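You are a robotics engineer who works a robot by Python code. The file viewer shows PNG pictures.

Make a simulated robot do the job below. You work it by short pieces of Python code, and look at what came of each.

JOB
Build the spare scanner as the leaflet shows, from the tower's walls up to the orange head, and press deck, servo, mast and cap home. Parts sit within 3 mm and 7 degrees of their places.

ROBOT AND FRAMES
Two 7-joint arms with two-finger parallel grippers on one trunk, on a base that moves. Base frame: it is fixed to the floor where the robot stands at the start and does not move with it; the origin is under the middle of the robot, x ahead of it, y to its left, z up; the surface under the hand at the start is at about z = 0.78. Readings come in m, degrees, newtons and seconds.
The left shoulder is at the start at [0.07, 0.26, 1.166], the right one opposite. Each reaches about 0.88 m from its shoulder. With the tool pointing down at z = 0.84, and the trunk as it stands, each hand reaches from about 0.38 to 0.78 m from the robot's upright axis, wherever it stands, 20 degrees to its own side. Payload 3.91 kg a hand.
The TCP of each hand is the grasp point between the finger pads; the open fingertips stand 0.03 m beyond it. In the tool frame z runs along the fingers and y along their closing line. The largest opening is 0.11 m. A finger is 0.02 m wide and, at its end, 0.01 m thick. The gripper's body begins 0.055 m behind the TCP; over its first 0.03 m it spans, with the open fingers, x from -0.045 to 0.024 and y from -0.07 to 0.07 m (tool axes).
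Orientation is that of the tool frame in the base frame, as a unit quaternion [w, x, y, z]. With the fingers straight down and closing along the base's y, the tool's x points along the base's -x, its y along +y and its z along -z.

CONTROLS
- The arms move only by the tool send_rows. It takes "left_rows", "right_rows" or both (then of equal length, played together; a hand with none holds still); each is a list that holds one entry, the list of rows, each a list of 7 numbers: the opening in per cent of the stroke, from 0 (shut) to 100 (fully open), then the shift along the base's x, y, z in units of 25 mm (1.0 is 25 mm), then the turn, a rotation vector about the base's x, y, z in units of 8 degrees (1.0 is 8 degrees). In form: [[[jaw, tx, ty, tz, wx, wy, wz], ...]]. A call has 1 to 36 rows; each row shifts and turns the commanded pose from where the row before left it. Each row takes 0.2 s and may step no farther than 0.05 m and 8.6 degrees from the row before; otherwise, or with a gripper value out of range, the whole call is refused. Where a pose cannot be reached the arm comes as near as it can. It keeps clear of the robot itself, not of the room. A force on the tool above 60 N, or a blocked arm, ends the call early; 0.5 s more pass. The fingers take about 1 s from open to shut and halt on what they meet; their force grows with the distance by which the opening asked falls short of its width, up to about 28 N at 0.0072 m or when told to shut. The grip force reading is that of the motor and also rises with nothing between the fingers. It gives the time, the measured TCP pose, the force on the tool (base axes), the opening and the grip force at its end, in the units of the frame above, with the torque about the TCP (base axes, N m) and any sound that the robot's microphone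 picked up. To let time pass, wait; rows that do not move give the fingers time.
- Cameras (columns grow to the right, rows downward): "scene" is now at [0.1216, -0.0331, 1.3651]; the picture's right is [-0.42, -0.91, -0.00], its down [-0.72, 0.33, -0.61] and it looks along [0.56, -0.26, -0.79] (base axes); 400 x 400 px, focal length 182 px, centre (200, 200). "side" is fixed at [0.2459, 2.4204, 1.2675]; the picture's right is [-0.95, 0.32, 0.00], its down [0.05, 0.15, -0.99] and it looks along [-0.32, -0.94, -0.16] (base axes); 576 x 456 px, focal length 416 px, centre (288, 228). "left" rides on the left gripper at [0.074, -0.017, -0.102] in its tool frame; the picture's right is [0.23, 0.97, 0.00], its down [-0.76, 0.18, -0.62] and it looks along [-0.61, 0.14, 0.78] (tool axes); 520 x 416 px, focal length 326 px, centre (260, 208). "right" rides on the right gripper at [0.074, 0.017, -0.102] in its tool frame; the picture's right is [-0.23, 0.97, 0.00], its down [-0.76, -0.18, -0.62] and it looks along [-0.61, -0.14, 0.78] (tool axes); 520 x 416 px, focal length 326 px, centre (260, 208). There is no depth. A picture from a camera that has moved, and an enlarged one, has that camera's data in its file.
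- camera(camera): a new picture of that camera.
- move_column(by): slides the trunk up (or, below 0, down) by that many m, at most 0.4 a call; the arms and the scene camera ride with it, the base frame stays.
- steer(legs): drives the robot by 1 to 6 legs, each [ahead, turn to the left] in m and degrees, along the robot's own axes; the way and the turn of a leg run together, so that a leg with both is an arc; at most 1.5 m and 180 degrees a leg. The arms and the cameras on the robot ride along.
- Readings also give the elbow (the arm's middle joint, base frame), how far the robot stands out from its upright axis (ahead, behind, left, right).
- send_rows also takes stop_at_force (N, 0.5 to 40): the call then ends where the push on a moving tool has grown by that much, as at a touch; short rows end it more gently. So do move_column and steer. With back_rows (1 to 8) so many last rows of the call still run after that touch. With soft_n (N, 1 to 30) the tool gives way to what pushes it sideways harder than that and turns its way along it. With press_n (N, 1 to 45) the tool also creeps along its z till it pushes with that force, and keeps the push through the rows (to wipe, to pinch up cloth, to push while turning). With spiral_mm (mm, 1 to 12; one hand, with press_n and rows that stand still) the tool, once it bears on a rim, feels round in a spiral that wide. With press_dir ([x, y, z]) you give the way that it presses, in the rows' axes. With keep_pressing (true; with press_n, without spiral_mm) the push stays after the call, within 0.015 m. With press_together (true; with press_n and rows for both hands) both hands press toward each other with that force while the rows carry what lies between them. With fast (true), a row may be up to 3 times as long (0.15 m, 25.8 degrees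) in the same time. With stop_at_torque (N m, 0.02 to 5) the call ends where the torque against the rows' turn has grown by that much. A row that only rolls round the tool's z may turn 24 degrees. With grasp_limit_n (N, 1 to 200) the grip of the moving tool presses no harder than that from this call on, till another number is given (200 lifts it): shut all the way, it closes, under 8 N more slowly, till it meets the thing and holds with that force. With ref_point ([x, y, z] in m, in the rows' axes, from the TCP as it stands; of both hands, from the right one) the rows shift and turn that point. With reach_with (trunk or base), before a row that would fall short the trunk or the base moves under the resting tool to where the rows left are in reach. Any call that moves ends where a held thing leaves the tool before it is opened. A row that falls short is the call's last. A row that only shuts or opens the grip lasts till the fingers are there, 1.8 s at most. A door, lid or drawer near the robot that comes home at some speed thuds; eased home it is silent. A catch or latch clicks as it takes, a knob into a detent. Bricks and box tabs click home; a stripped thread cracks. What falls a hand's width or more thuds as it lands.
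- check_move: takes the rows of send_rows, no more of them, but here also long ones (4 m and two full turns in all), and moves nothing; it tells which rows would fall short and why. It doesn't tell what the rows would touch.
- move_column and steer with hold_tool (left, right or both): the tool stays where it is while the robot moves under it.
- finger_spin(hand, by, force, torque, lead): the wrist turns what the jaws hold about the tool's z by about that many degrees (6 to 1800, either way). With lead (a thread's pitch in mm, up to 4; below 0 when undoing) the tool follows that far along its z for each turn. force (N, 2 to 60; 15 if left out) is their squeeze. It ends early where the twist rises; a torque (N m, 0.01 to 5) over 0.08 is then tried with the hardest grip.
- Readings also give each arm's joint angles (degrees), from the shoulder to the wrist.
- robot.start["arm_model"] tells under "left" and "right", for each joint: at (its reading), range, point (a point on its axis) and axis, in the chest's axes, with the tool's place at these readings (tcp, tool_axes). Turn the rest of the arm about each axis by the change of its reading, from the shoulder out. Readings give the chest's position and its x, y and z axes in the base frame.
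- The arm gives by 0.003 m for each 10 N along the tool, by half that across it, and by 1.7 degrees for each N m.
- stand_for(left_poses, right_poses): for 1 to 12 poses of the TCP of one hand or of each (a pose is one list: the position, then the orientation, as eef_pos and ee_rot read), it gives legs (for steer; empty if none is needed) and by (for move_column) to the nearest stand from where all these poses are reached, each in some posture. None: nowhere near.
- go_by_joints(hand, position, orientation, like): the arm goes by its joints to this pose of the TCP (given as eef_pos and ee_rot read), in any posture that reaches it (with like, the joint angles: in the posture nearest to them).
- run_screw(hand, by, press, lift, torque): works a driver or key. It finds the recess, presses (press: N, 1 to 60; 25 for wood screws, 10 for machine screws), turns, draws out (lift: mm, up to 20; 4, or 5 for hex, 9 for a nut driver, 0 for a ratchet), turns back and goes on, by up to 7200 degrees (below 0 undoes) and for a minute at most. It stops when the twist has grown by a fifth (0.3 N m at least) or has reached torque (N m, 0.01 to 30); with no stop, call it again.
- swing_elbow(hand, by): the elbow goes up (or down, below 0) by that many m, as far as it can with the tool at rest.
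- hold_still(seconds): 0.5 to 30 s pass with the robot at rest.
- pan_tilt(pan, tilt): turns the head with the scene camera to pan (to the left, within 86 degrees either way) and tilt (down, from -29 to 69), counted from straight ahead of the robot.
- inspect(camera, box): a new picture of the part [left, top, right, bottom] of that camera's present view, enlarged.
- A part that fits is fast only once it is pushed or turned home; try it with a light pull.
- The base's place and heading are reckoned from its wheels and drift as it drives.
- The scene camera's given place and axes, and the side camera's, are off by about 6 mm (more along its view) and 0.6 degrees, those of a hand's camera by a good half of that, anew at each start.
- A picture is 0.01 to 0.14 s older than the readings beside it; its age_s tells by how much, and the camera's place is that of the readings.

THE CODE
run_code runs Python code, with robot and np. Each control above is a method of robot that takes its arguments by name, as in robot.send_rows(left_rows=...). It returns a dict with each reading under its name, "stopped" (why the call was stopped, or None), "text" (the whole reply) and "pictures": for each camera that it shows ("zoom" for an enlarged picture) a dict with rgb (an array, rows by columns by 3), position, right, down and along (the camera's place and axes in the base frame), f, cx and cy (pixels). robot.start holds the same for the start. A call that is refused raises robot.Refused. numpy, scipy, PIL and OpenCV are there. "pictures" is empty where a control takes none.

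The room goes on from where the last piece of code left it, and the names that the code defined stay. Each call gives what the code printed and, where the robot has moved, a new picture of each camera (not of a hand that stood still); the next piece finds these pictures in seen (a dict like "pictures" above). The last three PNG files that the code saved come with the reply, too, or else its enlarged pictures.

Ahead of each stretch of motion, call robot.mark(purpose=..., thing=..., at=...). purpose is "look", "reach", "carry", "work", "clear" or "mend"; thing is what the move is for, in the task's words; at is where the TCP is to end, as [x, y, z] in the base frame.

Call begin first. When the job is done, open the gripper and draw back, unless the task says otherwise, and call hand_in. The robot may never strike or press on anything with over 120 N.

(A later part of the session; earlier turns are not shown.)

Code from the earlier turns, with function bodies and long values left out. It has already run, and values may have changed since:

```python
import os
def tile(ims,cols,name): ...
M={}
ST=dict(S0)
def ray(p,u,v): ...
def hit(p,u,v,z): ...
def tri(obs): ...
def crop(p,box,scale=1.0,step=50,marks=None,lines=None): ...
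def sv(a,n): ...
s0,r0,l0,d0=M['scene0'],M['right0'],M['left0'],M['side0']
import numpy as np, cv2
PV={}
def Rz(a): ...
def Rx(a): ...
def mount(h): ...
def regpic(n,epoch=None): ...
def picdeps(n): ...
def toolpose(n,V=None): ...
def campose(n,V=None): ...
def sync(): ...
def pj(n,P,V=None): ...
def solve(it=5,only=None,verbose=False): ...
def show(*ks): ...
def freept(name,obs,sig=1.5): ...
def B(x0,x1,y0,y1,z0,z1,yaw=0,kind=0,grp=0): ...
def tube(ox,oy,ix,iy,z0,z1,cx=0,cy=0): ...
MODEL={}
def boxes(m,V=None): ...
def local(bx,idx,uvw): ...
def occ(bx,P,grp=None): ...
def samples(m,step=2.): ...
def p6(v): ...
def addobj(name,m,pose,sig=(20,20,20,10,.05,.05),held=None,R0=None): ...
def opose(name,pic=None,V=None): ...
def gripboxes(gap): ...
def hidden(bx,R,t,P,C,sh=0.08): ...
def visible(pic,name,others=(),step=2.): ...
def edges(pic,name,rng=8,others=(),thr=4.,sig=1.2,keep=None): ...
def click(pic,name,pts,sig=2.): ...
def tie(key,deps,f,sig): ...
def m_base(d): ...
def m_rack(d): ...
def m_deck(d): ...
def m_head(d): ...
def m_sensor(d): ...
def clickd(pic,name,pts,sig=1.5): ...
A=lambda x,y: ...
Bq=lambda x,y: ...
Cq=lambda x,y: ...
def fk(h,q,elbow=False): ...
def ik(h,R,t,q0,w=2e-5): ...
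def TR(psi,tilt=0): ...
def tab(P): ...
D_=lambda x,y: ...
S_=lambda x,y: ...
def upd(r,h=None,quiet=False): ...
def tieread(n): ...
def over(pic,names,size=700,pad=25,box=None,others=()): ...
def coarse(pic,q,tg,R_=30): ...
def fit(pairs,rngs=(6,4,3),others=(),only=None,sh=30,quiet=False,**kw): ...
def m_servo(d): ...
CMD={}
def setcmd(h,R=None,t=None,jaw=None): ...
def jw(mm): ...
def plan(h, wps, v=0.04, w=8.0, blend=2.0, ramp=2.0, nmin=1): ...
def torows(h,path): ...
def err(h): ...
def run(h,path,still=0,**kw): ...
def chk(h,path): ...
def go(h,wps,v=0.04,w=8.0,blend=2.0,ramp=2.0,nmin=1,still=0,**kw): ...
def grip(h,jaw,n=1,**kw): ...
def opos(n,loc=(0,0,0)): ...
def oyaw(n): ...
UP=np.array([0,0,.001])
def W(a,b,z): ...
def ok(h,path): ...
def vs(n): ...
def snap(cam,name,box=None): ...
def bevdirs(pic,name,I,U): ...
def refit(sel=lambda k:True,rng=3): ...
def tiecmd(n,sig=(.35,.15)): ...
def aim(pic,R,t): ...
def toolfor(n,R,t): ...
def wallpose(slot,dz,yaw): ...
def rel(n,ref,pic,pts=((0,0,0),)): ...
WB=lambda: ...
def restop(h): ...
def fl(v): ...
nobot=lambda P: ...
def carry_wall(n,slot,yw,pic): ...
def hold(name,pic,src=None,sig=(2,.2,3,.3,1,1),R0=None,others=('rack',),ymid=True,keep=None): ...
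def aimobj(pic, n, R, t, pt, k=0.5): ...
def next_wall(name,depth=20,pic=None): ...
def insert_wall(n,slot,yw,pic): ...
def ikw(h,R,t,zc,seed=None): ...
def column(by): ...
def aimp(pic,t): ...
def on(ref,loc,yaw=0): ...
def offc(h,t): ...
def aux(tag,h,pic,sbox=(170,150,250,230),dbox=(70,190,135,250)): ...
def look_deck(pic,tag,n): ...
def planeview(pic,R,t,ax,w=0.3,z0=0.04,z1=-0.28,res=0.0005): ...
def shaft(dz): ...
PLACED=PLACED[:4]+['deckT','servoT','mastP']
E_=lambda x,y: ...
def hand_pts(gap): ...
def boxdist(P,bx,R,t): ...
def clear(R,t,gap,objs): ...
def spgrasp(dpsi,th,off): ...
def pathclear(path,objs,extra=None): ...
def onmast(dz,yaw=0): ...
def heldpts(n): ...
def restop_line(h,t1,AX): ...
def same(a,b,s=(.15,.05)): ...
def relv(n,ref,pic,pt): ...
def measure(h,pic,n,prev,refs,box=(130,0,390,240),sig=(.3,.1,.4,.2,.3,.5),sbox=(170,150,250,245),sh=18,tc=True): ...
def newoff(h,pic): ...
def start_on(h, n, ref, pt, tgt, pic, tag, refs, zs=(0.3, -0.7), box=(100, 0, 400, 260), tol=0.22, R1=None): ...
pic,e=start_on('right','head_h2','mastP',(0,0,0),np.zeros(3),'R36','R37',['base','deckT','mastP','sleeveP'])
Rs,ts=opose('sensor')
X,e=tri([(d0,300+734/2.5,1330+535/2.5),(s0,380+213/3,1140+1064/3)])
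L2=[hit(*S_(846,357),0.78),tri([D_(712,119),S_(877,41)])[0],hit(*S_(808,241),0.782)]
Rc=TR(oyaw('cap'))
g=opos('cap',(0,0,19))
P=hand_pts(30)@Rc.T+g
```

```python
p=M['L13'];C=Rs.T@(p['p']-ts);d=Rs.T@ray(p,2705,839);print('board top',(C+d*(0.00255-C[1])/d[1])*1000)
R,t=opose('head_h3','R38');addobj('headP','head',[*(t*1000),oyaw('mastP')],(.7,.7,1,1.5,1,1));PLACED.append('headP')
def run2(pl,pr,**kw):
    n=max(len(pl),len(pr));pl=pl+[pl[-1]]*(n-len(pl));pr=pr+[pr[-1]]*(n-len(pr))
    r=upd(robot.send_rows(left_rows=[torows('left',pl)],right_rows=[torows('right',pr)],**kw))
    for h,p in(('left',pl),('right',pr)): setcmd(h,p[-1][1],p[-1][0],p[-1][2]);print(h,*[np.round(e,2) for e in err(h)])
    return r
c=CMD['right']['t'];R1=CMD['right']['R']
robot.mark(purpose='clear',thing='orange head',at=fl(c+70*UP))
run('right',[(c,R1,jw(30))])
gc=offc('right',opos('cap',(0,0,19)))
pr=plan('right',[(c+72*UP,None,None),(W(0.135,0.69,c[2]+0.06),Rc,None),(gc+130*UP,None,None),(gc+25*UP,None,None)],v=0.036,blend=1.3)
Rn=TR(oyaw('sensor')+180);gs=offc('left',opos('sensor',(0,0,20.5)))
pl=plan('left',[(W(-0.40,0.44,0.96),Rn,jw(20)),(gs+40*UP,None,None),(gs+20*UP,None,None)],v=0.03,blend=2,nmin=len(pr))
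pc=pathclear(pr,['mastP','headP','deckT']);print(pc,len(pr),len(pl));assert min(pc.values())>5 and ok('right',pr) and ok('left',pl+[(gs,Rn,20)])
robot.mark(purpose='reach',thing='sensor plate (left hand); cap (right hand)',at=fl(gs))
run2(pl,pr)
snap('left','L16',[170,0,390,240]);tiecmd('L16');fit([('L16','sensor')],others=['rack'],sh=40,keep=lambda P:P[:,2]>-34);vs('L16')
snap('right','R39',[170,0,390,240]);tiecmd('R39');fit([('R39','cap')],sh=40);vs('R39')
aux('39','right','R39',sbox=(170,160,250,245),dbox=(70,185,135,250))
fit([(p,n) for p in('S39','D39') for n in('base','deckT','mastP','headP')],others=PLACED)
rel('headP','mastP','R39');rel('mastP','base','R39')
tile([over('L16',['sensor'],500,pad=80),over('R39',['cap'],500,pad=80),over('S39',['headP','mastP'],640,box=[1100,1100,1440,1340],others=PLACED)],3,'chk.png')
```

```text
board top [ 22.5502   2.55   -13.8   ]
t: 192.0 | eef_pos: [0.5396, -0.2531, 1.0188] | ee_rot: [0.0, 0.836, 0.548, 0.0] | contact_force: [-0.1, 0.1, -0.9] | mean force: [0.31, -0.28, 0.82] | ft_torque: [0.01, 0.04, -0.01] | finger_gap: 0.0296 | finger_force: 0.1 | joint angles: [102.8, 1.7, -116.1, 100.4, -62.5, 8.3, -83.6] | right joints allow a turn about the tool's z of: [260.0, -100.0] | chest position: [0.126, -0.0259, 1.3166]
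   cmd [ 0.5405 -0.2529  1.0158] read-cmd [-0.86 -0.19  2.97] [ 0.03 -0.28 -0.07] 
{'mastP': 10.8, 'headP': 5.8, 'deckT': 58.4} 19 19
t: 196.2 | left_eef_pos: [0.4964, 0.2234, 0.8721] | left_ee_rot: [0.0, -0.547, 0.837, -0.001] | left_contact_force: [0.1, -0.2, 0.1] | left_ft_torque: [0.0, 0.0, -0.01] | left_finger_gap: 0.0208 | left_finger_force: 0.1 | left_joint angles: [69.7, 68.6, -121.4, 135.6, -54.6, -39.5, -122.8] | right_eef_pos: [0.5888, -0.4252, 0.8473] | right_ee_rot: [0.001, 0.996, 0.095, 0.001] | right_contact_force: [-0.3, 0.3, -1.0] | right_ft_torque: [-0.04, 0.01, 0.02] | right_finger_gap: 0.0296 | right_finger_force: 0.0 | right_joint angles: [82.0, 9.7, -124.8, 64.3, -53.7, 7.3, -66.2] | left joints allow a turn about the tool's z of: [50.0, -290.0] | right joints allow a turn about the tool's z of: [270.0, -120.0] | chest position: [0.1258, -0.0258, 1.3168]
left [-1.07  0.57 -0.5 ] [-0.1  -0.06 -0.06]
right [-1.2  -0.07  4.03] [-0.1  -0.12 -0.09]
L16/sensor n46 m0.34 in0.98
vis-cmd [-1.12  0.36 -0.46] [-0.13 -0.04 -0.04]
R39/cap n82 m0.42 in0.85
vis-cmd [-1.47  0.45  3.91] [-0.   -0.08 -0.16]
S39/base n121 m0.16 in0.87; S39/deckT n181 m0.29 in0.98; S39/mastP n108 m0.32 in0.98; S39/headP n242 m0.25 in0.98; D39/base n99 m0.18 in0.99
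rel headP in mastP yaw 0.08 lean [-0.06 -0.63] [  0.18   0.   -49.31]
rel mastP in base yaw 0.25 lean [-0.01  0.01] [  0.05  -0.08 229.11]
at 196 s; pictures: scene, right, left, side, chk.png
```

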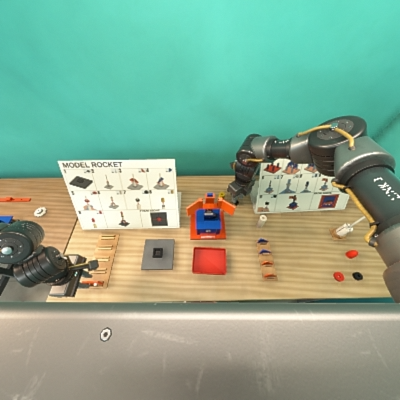

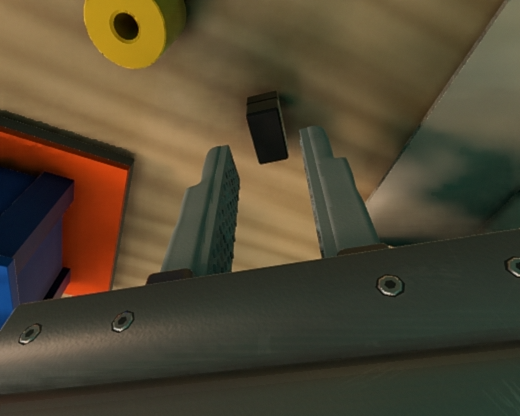

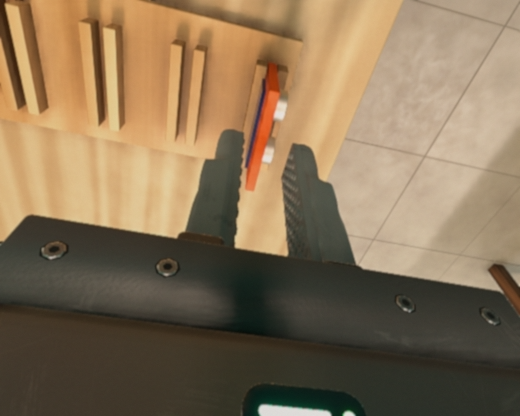

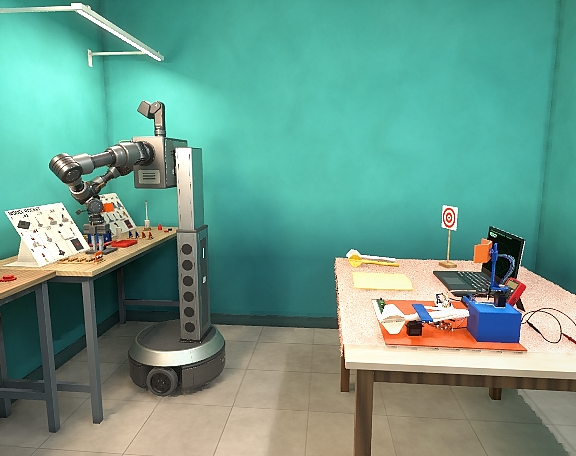

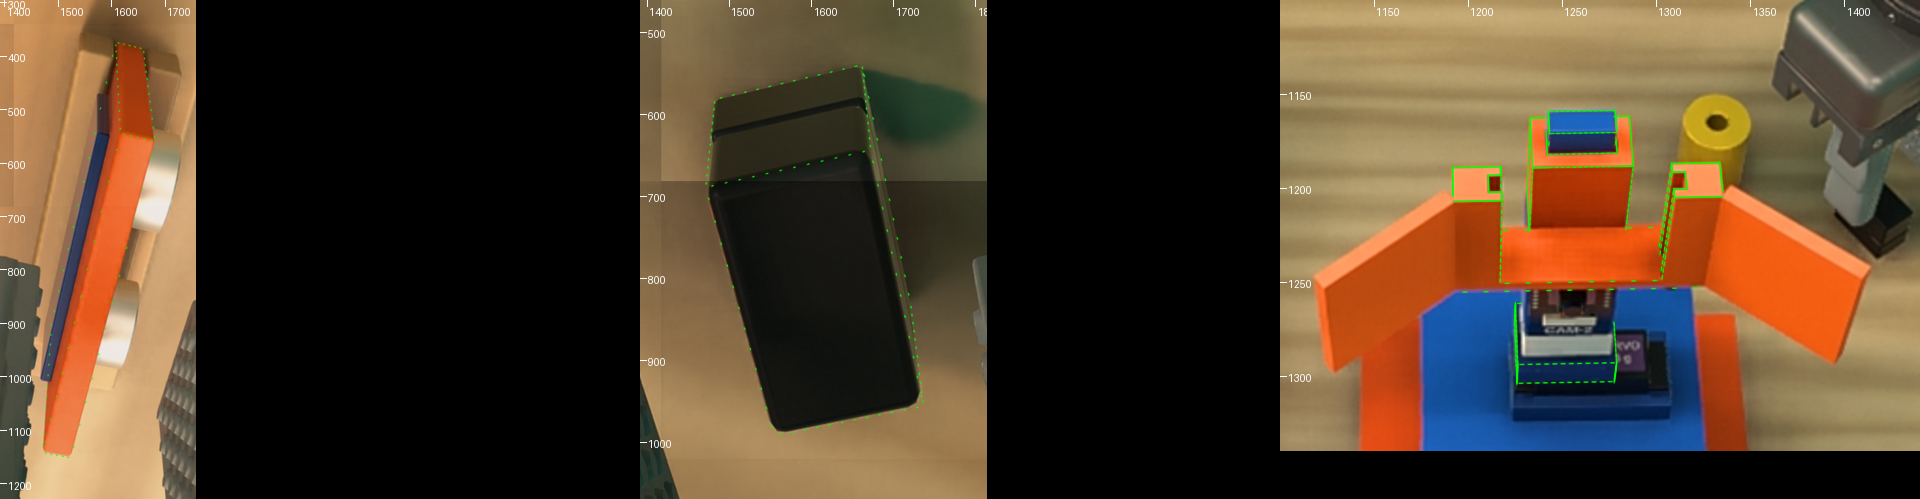

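```python
gs=aimp('L16',opos('sensor',(0,0,20.3)));gc=aimp('R39',opos('cap',(0,0,19)))
pl=plan('left',[(gs,Rn,jw(16))],v=0.012,nmin=4);pr=plan('right',[(gc,Rc,jw(26))],v=0.014,nmin=4)
n=max(len(pl),len(pr));pl+=[pl[-1]]*(n-len(pl));pr+=[pr[-1]]*(n-len(pr))
run2(pl+[(gs,Rn,0.)]*2,pr+[(gc,Rc,0.)]*2)
snap('left','L17',[170,0,390,240]);tiecmd('L17');snap('right','R40',[170,60,390,240]);tiecmd('R40');solve(2)
MODEL['sensor']=lambda d:[B(-d[0]/2,d[0]/2,-d[1]/2,d[1]/2,-d[2],0),B(-23,23,d[1]/2+.1,5,-34,-13.5,kind=3,grp=1)]+[B(s*13.5-8,s*13.5+8,-11,-d[1]/2-.1,-31.5,-15,kind=3,grp=1) for s in(-1,1)]
hold('sensor','L17',sig=(1,.2,2,.3,.4,.4),keep=lambda P:~((P[:,2]<-34)&(abs(P[:,0])<26)));vs('L17')
hold('cap','R40',sig=(1,.2,2,.3,.4,.5));vs('R40')
assert 0.003<ST['left_finger_gap']<0.0056 and 0.013<ST['right_finger_gap']<0.017
Hn=PV['dim_sensor'][2];uy=PV['dim_head'][7];uh=PV['dim_head'][9]
def inhead(dz): return opose('headP')[0],opos('headP',(0,uy,uh+Hn+dz))
Rg,tg=toolfor('sensor_h',*inhead(4));tg=offc('left',tg);c=CMD['left']['t']
path=plan('left',[(c+42*UP,None,None),(W(-0.27,0.47,0.97),None,None),(W(-0.13,0.545,tg[2]+0.022),Rg,None),(tg+22*UP,None,None),(tg,None,None)],v=0.035,blend=1.3)
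pc=pathclear(path[:-3],['mastP','headP'],heldpts('sensor_h'));print(pc,len(path));assert min(pc.values())>9 and ok('left',path+[(tg-51*UP,Rg,0)])
robot.mark(purpose='carry',thing="sensor plate, into the head's grooves",at=fl(tg-51*UP))
run('left',path,still=2)
measure('left','L18','sensor_h2','sensor_h',['base','deckT','mastP','headP'],box=(130,0,400,260))
SN=[(-27.7,0,-Hn),(27.7,0,-Hn)]
rel('sensor_h2','headP','L18',SN);show('o_sensor_h2','dim_head');rel('headP','mastP','L18')
tile([over('L18',['sensor_h2','headP'],900,pad=40,others=PLACED),over('SL18',['sensor_h2','headP'],600,box=[1100,1040,1440,1340],others=PLACED)],2,'chk.png')
```

```text
t: 198.3 | left_eef_pos: [0.4983, 0.2247, 0.8529] | left_ee_rot: [0.0, -0.547, 0.837, -0.002] | left_contact_force: [0.1, 0.0, 0.0] | left_mean force: [0.48, -0.1, 0.57] | left_ft_torque: [-0.02, -0.02, 0.0] | left_finger_gap: 0.0041 | left_finger_force: 27.8 | left_joint angles: [66.4, 68.1, -121.0, 132.2, -50.5, -39.9, -127.0] | right_eef_pos: [0.5898, -0.4258, 0.8213] | right_ee_rot: [0.0, 0.996, 0.095, 0.001] | right_contact_force: [-0.2, -0.1, 0.0] | right_mean force: [-0.24, 0.29, 0.23] | right_ft_torque: [0.0, 0.0, 0.0] | right_finger_gap: 0.015 | right_finger_force: 27.7 | right_joint angles: [78.8, 7.8, -126.0, 58.7, -51.8, 8.3, -68.3] | left joints allow a turn about the tool's z of: [40.0, -300.0] | right joints allow a turn about the tool's z of: [360.0, -110.0] | chest position: [0.1259, -0.0259, 1.3169]
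left [-0.62  1.71 -0.22] [-0.19 -0.13 -0.06]
right [-1.71 -0.41  3.49] [ 0.01 -0.11 -0.09]
L17/sensor_h n26 m0.18 in0.88
o_sensor_h [  -1.09   -0.08  -20.64 -179.97    0.54    0.24] +- [0.21 0.1  0.4  0.22 0.11 0.21]
vis-cmd [-0.45  0.93 -0.14] [-0.16 -0.1  -0.  ]
R40/cap_h n43 m0.47 in0.95
o_cap_h [  0.8    0.1  -17.92   0.08  -0.03   0.47] +- [0.17 0.06 0.23 0.19 0.17 0.38]
vis-cmd [-0.78 -0.11  2.94] [ 0.04 -0.05 -0.1 ]
{'mastP': 34.8, 'headP': 26.3} 21
t: 203.0 | eef_pos: [0.5172, -0.2415, 1.0976] | ee_rot: [0.005, -0.548, 0.836, -0.012] | contact_force: [-0.4, 0.6, -0.1] | mean force: [-0.43, 0.11, -0.79] | ft_torque: [-0.01, -0.01, 0.0] | finger_gap: 0.0041 | finger_force: 27.9 | joint angles: [110.1, -5.0, -107.3, 100.2, -67.9, 15.0, -73.3] | left joints allow a turn about the tool's z of: [110.0, -250.0] | chest position: [0.1256, -0.0264, 1.3174]
   cmd [ 0.5195 -0.2433  1.0983] read-cmd [-2.27  1.78 -0.67] [-0.52 -0.09 -0.15] 
vis-cmd [-1.75  1.09 -0.98] [-0.37 -0.06 -0.13]
rel sensor_h2 in headP yaw -0.09 lean [-0.29 -0.21] [-27.27 -22.92  55.04] [ 28.12 -23.    55.33]
o_sensor_h2 [  -1.17   -0.03  -20.69 -180.01    0.3     0.23] +- [0.15 0.07 0.26 0.14 0.1  0.2 ]
dim_head [ 29.69  17.81  20.62   8.48  39.69  24.54  38.4  -21.97  11.57  51.8    5.68   3.7    4.87  36.21  46.12   1.66] +- [0.08 0.03 0.08 0.04 0.1  0.05 0.04 0.03 0.04 0.11 0.06 0.04 0.12 1.98 1.24 1.9 ]
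rel headP in mastP yaw -0.01 lean [-0.06 -0.86] [  0.28   0.34 -49.4 ]
at 203 s; pictures: scene, right, left, side, chk.png
```

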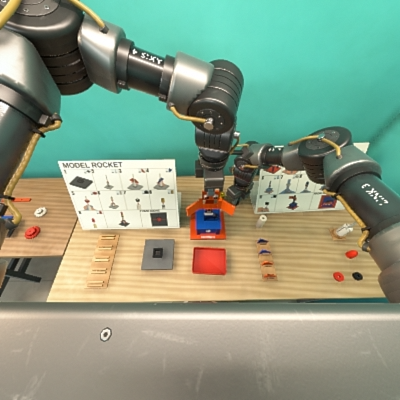

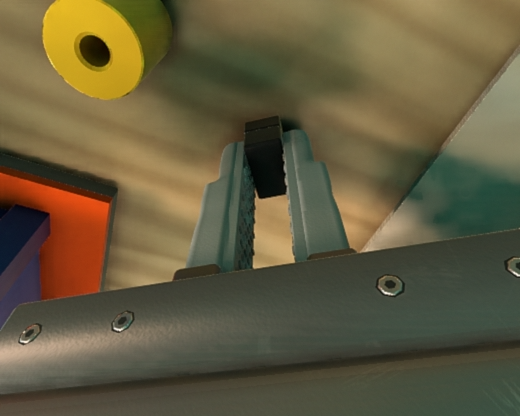

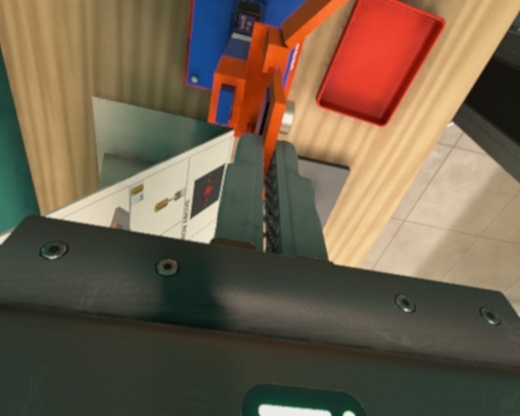

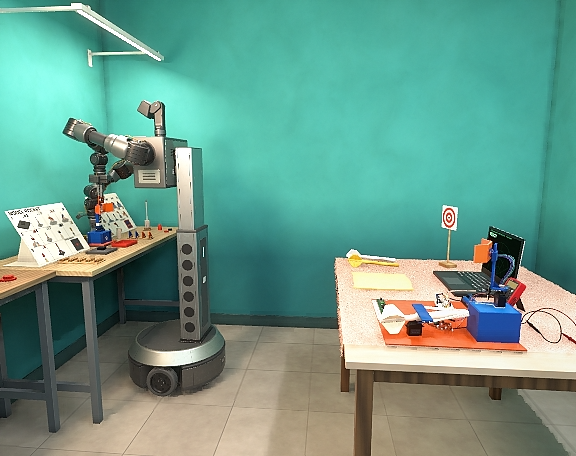

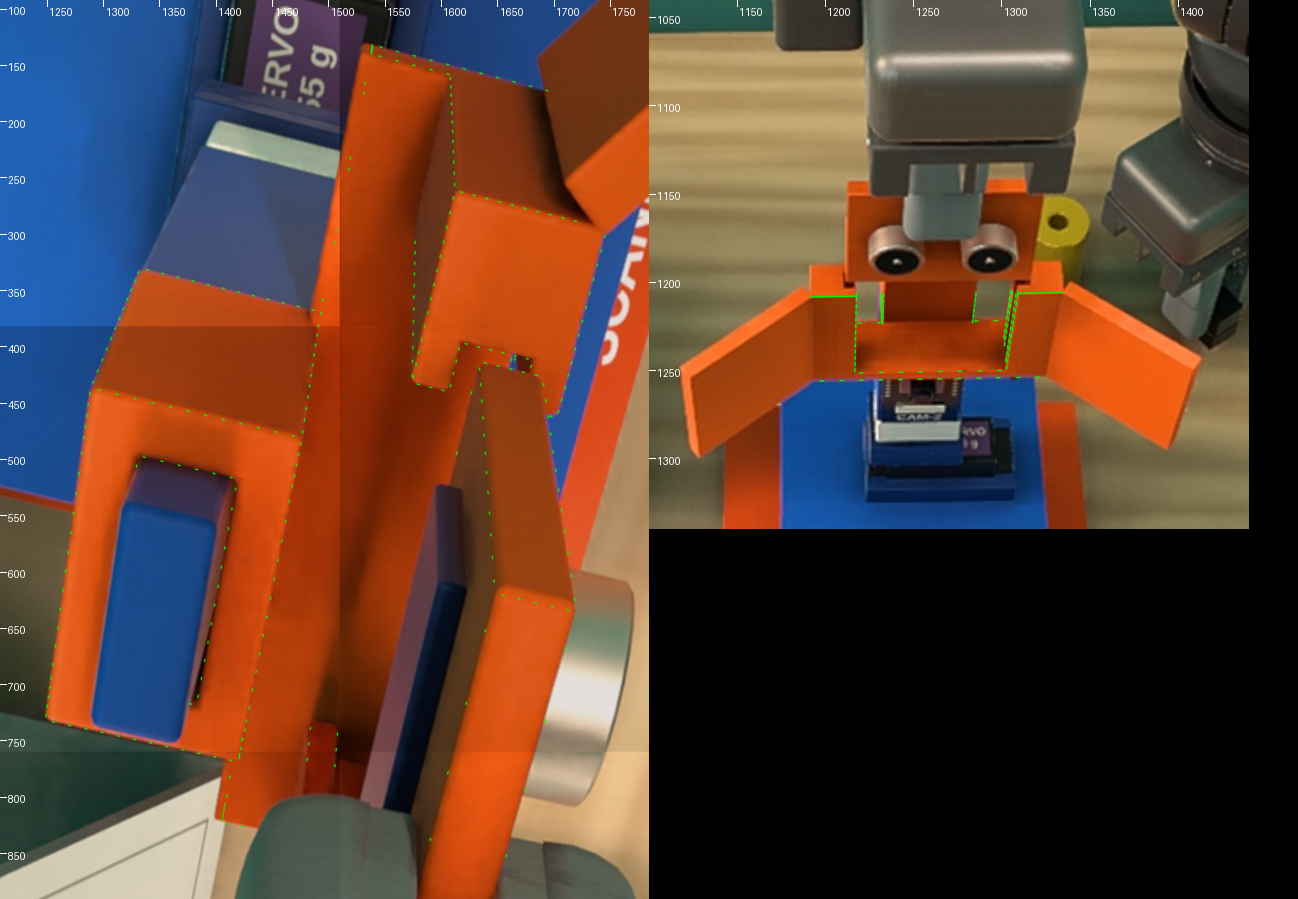

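```python
uy=PV['dim_head'][7];uh=PV['dim_head'][9];flo=PV['dim_head'][12];Hn=PV['dim_sensor'][2]
R1,_=aimobj('L18','sensor_h2',*inhead(3),(0,0,-Hn))
pic,e=start_on('left','sensor_h2','headP',(0,0,-Hn),np.array([0,uy,uh]),'L18','L19',['base','deckT','mastP','headP'],box=(130,0,400,260),R1=R1,tol=0.25)
rel('sensor_h2','headP',pic,SN)
if abs(e[:2]).max()<0.45:
    Rm=opose('headP')[0];AX=Rm[:,2]/1000;t1=CMD['left']['t']-0.5*Rm@np.r_[e[:2],0]/1000
    trav=e[2]+uh-flo
    ds=[0.4,1.3,2.7,4.7,8,12.5,18]+list(np.linspace(23,trav-8,4))+[trav-3.5,trav-1,trav]
    r=run('left',[(t1-d*AX,R1,0.) for d in ds],stop_at_force=4)
    if r['stopped']: restop_line('left',t1,AX)
    addobj('headQ','head',PV['o_headP'],(.5,.5,.5,1,1,1));PLACED[-1]='headQ'
    measure('left','L20','sensor_h3','sensor_h2',['base','deckT','headQ'],box=(90,0,430,260),sh=24)
    rel('sensor_h3','headQ','L20',SN);rel('headQ','mastP','L20')
    tile([over('L20',['sensor_h3','headQ'],700,pad=40,others=PLACED),crop(M['SL20'],[1080,1080,1460,1400],2),crop(M['DL20'],[510,1160,690,1420],2.5)],3,'chk.png')
```

```text
t: 204.0 | eef_pos: [0.5191, -0.2419, 1.0959] | ee_rot: [0.008, -0.548, 0.836, -0.008] | contact_force: [-1.1, 0.3, 0.8] | ft_torque: [0.0, -0.01, -0.02] | finger_gap: 0.0041 | finger_force: 27.9 | joint angles: [110.5, -5.6, -108.5, 99.6, -67.1, 15.6, -73.5] | left joints allow a turn about the tool's z of: [110.0, -250.0] | chest position: [0.126, -0.0261, 1.317]
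   cmd [ 0.5203 -0.2435  1.0952] read-cmd [-1.24  1.61  0.7 ] [-0.12 -0.17 -0.17] 
vis-cmd [-1.12  0.91 -0.37] [-0.12 -0.2  -0.11]
rel sensor_h2 in headP yaw -0.10 lean [ 0.19 -0.16] [ -0.39 -21.54  52.59]
t: 204.9 | eef_pos: [0.5196, -0.2414, 1.0924] | ee_rot: [0.008, -0.548, 0.836, -0.008] | contact_force: [0.0, 0.5, -0.7] | ft_torque: [0.0, 0.02, 0.0] | finger_gap: 0.0041 | finger_force: 27.8 | joint angles: [110.3, -5.5, -108.5, 99.9, -67.1, 15.3, -73.4] | left joints allow a turn about the tool's z of: [110.0, -250.0] | chest position: [0.126, -0.026, 1.317]
   cmd [ 0.52   -0.2436  1.0937] read-cmd [-0.36  2.25 -1.31] [-0.12 -0.17 -0.17] 
vis-cmd [-1.07  1.6  -0.64] [-0.08 -0.22 -0.14]
rel sensor_h2 in headP yaw -0.15 lean [ 0.24 -0.18] [ -0.8  -22.08  50.8 ]
rel sensor_h2 in headP yaw -0.15 lean [ 0.24 -0.18] [-28.49 -22.    50.92] [ 26.9  -22.15  50.69]
at 205 s; pictures: scene, left, side, 1741_zoom.png, 1742_zoom.png, 1744_zoom.png
```

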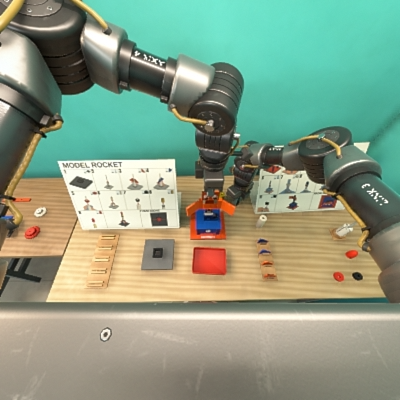

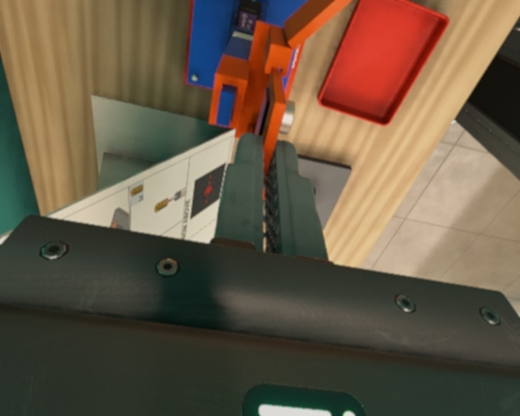

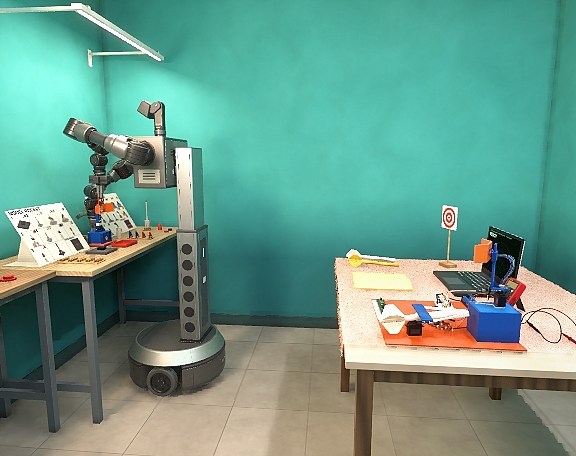

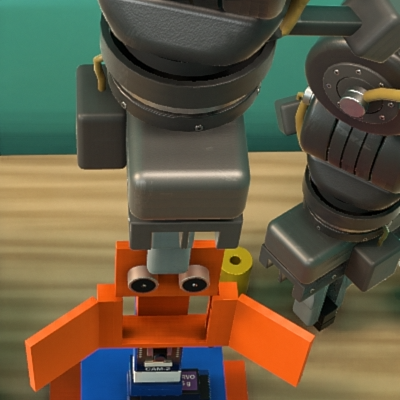

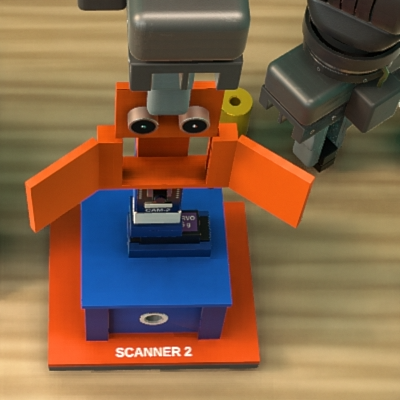

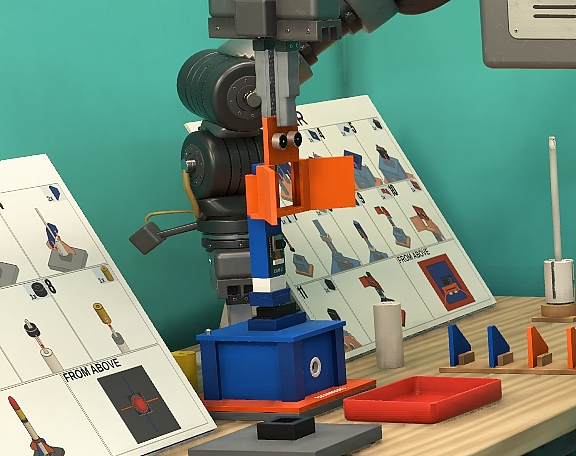

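```python
Rm=opose('headP')[0];AX=Rm[:,2]/1000;t1=CMD['left']['t']-0.7*Rm@np.r_[e[:2],0]/1000
trav=e[2]+uh-flo
ds=[0,0.2,0.8,1.8,3.2,5.2,8.5,13,18]+list(np.linspace(23,trav-8,4))+[trav-3.5,trav-1,trav]
r=run('left',[(t1-d*AX,R1,0.) for d in ds],stop_at_force=4)
if r['stopped']: restop_line('left',t1,AX)
addobj('headQ','head',PV['o_headP'],(.5,.5,.5,1,1,1));PLACED[-1]='headQ'
measure('left','L20','sensor_h3','sensor_h2',['base','deckT','headQ'],box=(90,0,430,260),sh=24)
rel('sensor_h3','headQ','L20',SN);rel('headQ','mastP','L20')
tile([over('L20',['sensor_h3','headQ'],700,pad=40,others=PLACED),crop(M['SL20'],[1080,1080,1460,1400],1.6),crop(M['DL20'],[510,1160,690,1420],2.5)],3,'chk.png')
```

```text
t: 208.4 | eef_pos: [0.5193, -0.2437, 1.0482] | ee_rot: [0.008, -0.548, 0.836, -0.008] | contact_force: [-0.1, 0.2, 0.8] | ft_torque: [0.01, 0.0, 0.0] | finger_gap: 0.0041 | finger_force: 27.6 | joint angles: [105.3, -6.7, -111.8, 98.2, -65.3, 10.6, -74.2] | left joints allow a turn about the tool's z of: [110.0, -250.0] | chest position: [0.126, -0.026, 1.317]
   cmd [ 0.5204 -0.2445  1.0478] read-cmd [-1.15  0.81  0.42] [-0.12 -0.17 -0.17] 
vis-cmd [-0.9   1.37 -0.44] [-0.05 -0.22 -0.18]
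rel sensor_h3 in headQ yaw -0.20 lean [ 0.18 -0.12] [-27.59 -21.84   5.02] [ 27.81 -22.03   4.85]
rel headQ in mastP yaw -0.03 lean [ 0.11 -0.9 ] [  0.11   0.45 -49.63]
at 208 s; pictures: scene, left, side, chk.png
```

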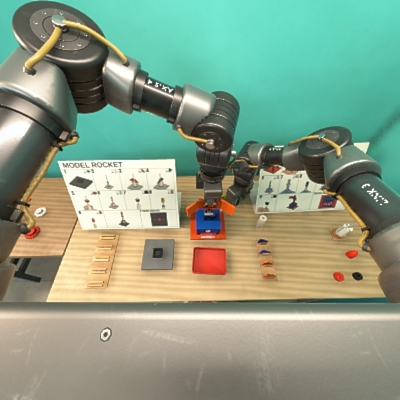

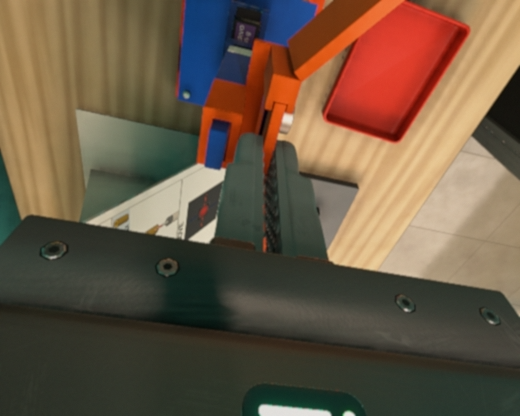

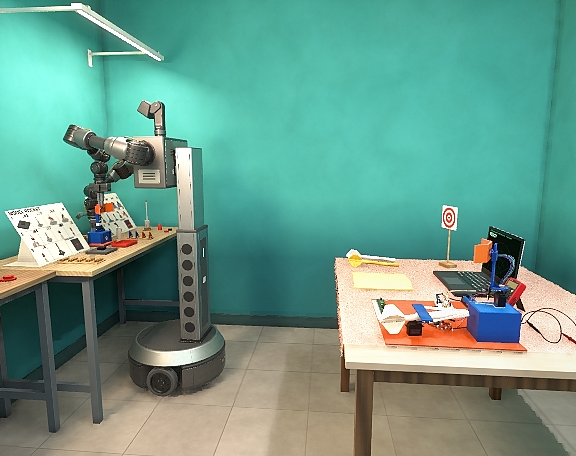

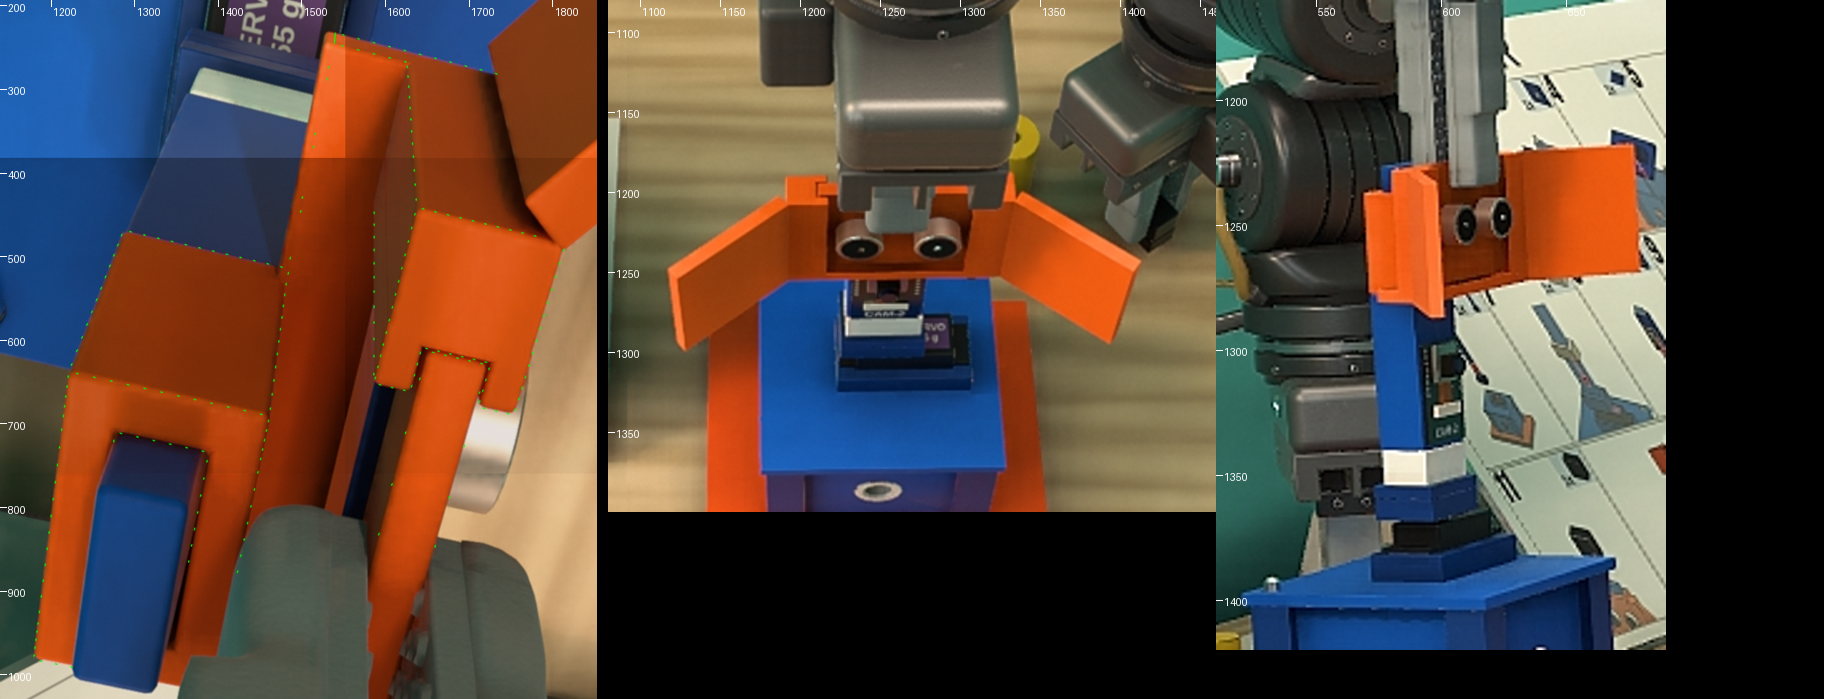

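```python
R,t=opose('sensor_h3','L20');addobj('sensorP','sensor',[*(t*1000),oyaw('headQ'),*PV['o_headQ'][4:]],(.7,.7,1,1,1,1));PLACED.append('sensorP')
c=CMD['left']['t'];park=W(-0.36,0.50,1.13)
robot.mark(purpose='clear',thing='sensor plate',at=fl(park))
run('left',[(c,R1,jw(12.2))])
assert ST['left_finger_gap']>0.009
pl=plan('left',[(c+55*UP,None,None),(park,TR(66.3),None)],v=0.04,blend=1.3)
assert ok('left',pl)
run('left',pl)
Hc=PV['dim_cap'][2]
Rg,tg=toolfor('cap_h',*onmast(Hc+3.5));tg=offc('right',tg);c=CMD['right']['t']
path=plan('right',[(c+90*UP,None,None),(W(0.115,0.68,tg[2]+0.022),[0,0,25],None),(tg+22*UP,Rg,None),(tg,None,None)],v=0.036,blend=1.3)
pc=pathclear(path[:-3],['mastP','headQ'],heldpts('cap_h'));print(pc,len(path),max(((hand_pts(15)@R.T+t)@Rz(113.9).T)[:,0].max() for t,R,j in path));assert min(pc.values())>9 and ok('right',path+[(tg-15*UP,Rg,0)])
robot.mark(purpose='carry',thing="cap, onto the mast's top",at=fl(tg-12*UP))
run('right',path,still=2)
measure('right','R41','cap_h2','cap_h',['base','deckT','mastP','headQ','sensorP'],box=(100,0,400,260))
rel('cap_h2','mastP','R41',[(0,0,-Hc)]);show('o_cap_h2');rel('sensorP','headQ','R41',SN);rel('headQ','mastP','R41');rel('mastP','base','R41')
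tile([over('R41',['cap_h2','headQ','sensorP','mastP'],800,pad=40,others=PLACED),over('SR41',['cap_h2'],500,box=[1180,1080,1350,1260],others=PLACED),over('DR41',['cap_h2','mastP'],480,box=[540,1160,640,1260],others=PLACED)],3,'chk.png')
```

```text
t: 209.3 | eef_pos: [0.5189, -0.2434, 1.0471] | ee_rot: [0.008, -0.548, 0.836, -0.008] | contact_force: [0.2, -0.3, -0.1] | mean force: [-0.01, 0.25, -0.1] | ft_torque: [0.0, -0.01, 0.01] | finger_gap: 0.012 | finger_force: 0.0 | joint angles: [105.3, -6.7, -111.7, 98.3, -65.3, 10.5, -74.0] | left joints allow a turn about the tool's z of: [110.0, -250.0] | chest position: [0.126, -0.0261, 1.317]
   cmd [ 0.5204 -0.2445  1.0478] read-cmd [-1.55  1.11 -0.68] [-0.12 -0.17 -0.17] 
t: 212.7 | eef_pos: [0.6025, 0.1293, 1.131] | ee_rot: [-0.001, -0.547, 0.837, -0.003] | contact_force: [0.5, -0.1, -0.8] | ft_torque: [0.0, -0.02, 0.01] | finger_gap: 0.012 | finger_force: 0.0 | joint angles: [127.6, 54.8, -121.7, 140.0, -73.9, 13.1, -97.6] | left joints allow a turn about the tool's z of: [70.0, -270.0] | chest position: [0.1258, -0.0263, 1.317]
   cmd [0.603  0.1266 1.13  ] read-cmd [-0.48  2.74  1.  ] [-0.35 -0.09  0.03] 
{'mastP': 22.0, 'headQ': 29.2} 16 0.21606392714666642
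t: 216.4 | eef_pos: [0.54, -0.2513, 1.0686] | ee_rot: [0.003, 0.838, 0.546, -0.003] | contact_force: [0.5, 0.5, 0.2] | mean force: [0.1, 0.09, -0.37] | ft_torque: [0.02, 0.02, 0.0] | finger_gap: 0.015 | finger_force: 28.1 | joint angles: [108.9, 2.0, -114.0, 102.5, -63.8, 13.6, -81.4] | right joints allow a turn about the tool's z of: [260.0, -100.0] | chest position: [0.1255, -0.0271, 1.3161]
   cmd [ 0.5409 -0.2522  1.0652] read-cmd [-0.87  0.88  3.39] [-0.01 -0.07 -0.35] 
vis-cmd [-1.06  0.42  3.52] [ 0.04 -0.1  -0.32]
rel cap_h2 in mastP yaw -0.34 lean [0.22 0.02] [-0.03 -0.62  3.46]
o_cap_h2 [  0.83   0.17 -17.84   0.03  -0.12   0.63] +- [0.11 0.05 0.18 0.14 0.15 0.19]
rel sensorP in headQ yaw 0.08 lean [0.04 0.13] [-27.91 -22.08   5.04] [ 27.49 -22.     5.  ]
rel headQ in mastP yaw 0.05 lean [ 0.07 -0.99] [  0.14   0.42 -49.59]
rel mastP in base yaw 0.23 lean [0.   0.01] [  0.07  -0.05 229.16]
at 216 s; pictures: scene, right, left, side, chk.png
```

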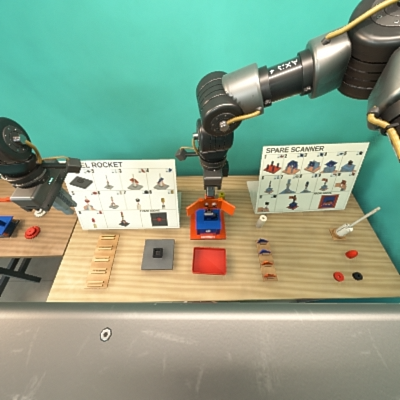

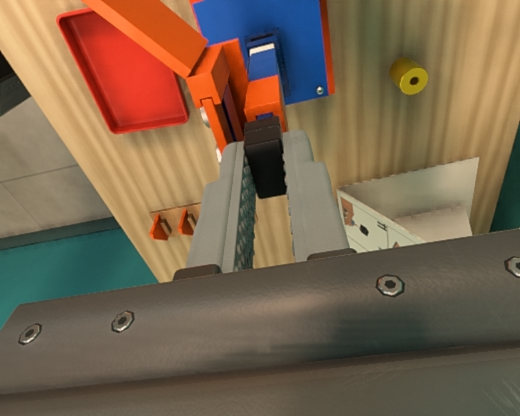

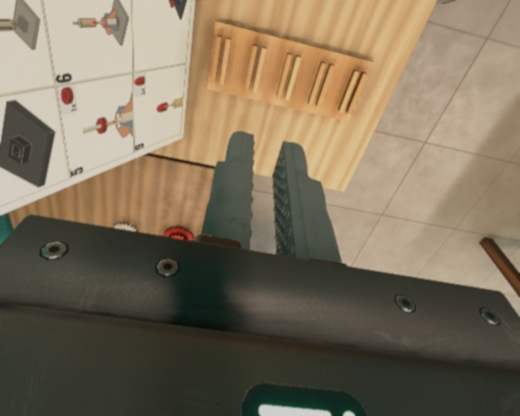

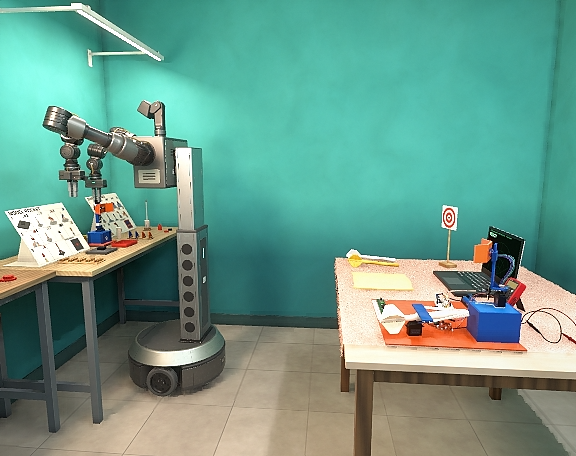

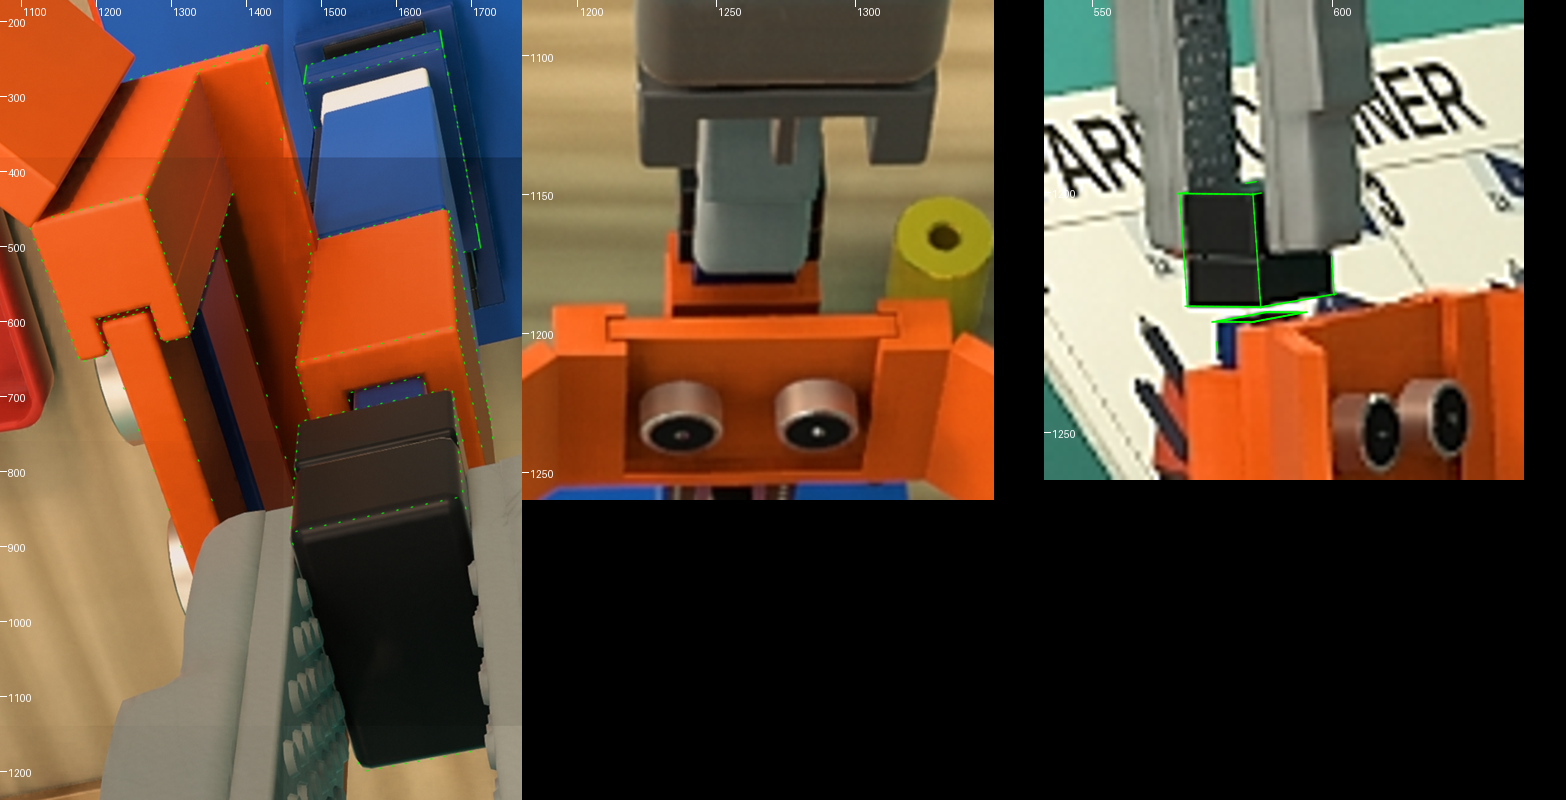

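```python
Hc=PV['dim_cap'][2]
R1,_=aimobj('R41','cap_h2',*onmast(Hc+3),(0,0,-Hc))
REFS=['base','deckT','mastP','headQ','sensorP']
pic,e=start_on('right','cap_h2','mastP',(0,0,-Hc),np.zeros(3),'R41','R42',REFS,R1=R1)
if abs(e[:2]).max()<0.7:
    Rm=opose('mastP')[0];AX=Rm[:,2]/1000;t1=CMD['right']['t']-0.55*Rm@np.r_[e[:2],0]/1000
    trav=e[2]+5.5
    r=run('right',[(t1-f*trav*AX,R1,0.) for f in(0.03,.15,.35,.6,.85,1)],still=2,stop_at_force=4)
    if r['stopped']: restop_line('right',t1,AX)
    measure('right','R43','cap_h3','cap_h2',REFS,box=(100,0,400,260),sh=15)
    rel('cap_h3','mastP','R43',[(0,0,-Hc)]);pic='R43'
tile([over(pic,['headQ'],500,pad=40,others=PLACED),crop(M['D'+pic],[540,1160,640,1260],5)],2,'chk.png')
```

```text
t: 217.4 | eef_pos: [0.5421, -0.2516, 1.0671] | ee_rot: [0.003, 0.836, 0.549, -0.001] | contact_force: [0.9, -0.5, 0.0] | ft_torque: [0.0, -0.03, -0.01] | finger_gap: 0.015 | finger_force: 28.2 | joint angles: [108.6, 1.8, -114.3, 102.0, -63.6, 13.5, -82.2] | right joints allow a turn about the tool's z of: [260.0, -100.0] | chest position: [0.1256, -0.0276, 1.3161]
   cmd [ 0.5413 -0.2522  1.062 ] read-cmd [0.82 0.64 5.08] [ 0.31 -0.28 -0.12] 
vis-cmd [0.07 0.18 3.9 ] [ 0.22 -0.11 -0.05]
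rel cap_h2 in mastP yaw 0.14 lean [0.21 0.09] [-0.34  0.9   0.66]
t: 218.6 | eef_pos: [0.5412, -0.2537, 1.0644] | ee_rot: [0.003, 0.836, 0.549, -0.001] | contact_force: [0.6, -0.6, 0.3] | ft_torque: [0.02, 0.05, 0.04] | finger_gap: 0.015 | finger_force: 27.5 | joint angles: [108.5, 2.0, -114.4, 102.2, -63.6, 13.2, -82.2] | right joints allow a turn about the tool's z of: [260.0, -100.0] | chest position: [0.1255, -0.0276, 1.3161]
   cmd [ 0.5406 -0.2522  1.0607] read-cmd [ 0.61 -1.49  3.74] [ 0.31 -0.28 -0.12] 
vis-cmd [-0.22 -0.82  3.92] [ 0.21 -0.14 -0.06]
rel cap_h2 in mastP yaw 0.13 lean [0.21 0.12] [ 0.94  0.38 -0.68]
at 219 s; pictures: scene, right, side, chk.png
```

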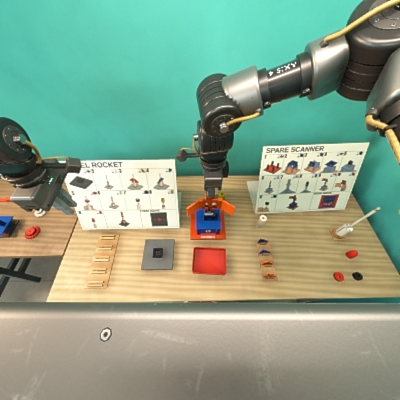

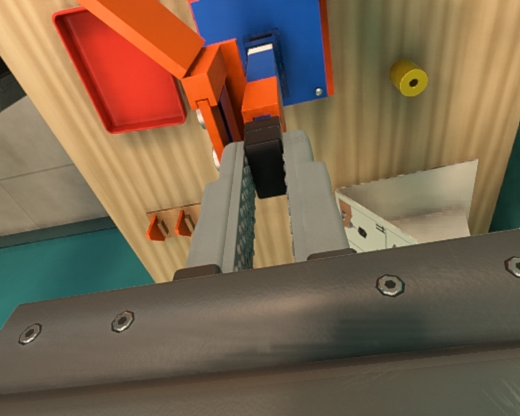

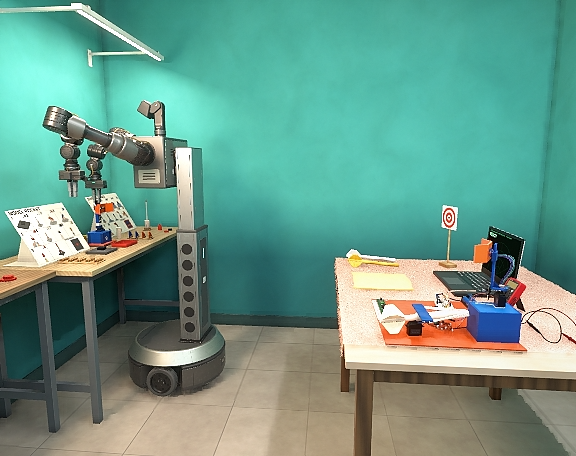

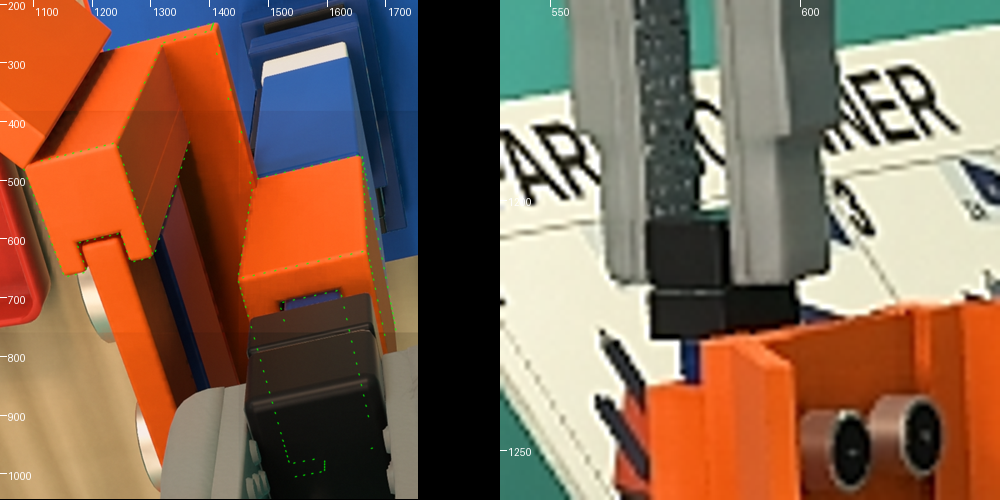

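```python
Rm=opose('mastP')[0];AX=Rm[:,2]/1000;t1=CMD['right']['t']-0.65*Rm@np.r_[e[:2],0]/1000
trav=e[2]+5.5
r=run('right',[(t1-f*trav*AX,R1,0.) for f in(0.0,.08,.25,.5,.8,1)],still=2,stop_at_force=4)
if r['stopped']: restop_line('right',t1,AX)
measure('right','R43','cap_h3','cap_h2',REFS,box=(100,0,400,260),sh=15)
rel('cap_h3','mastP','R43',[(0,0,-Hc)]);pic='R43'
sv(crop(M['D'+pic],[540,1160,640,1260],4),'chk.png')
```

```text
t: 220.3 | eef_pos: [0.5408, -0.2531, 1.06] | ee_rot: [0.003, 0.836, 0.549, -0.001] | contact_force: [-0.2, 0.8, -0.1] | mean force: [0.03, -0.11, -0.16] | ft_torque: [0.0, -0.02, -0.02] | finger_gap: 0.015 | finger_force: 27.8 | joint angles: [107.9, 1.8, -114.6, 102.1, -63.4, 12.7, -82.1] | right joints allow a turn about the tool's z of: [260.0, -100.0] | chest position: [0.1256, -0.0275, 1.3161]
   cmd [ 0.5406 -0.2516  1.0558] read-cmd [ 0.2  -1.55  4.16] [ 0.31 -0.28 -0.12] 
vis-cmd [-0.35 -0.46  3.93] [ 0.23 -0.13 -0.07]
rel cap_h3 in mastP yaw 0.14 lean [0.22 0.16] [ 0.02 -0.15 -5.42]
at 220 s; pictures: scene, right, side, chk.png
```

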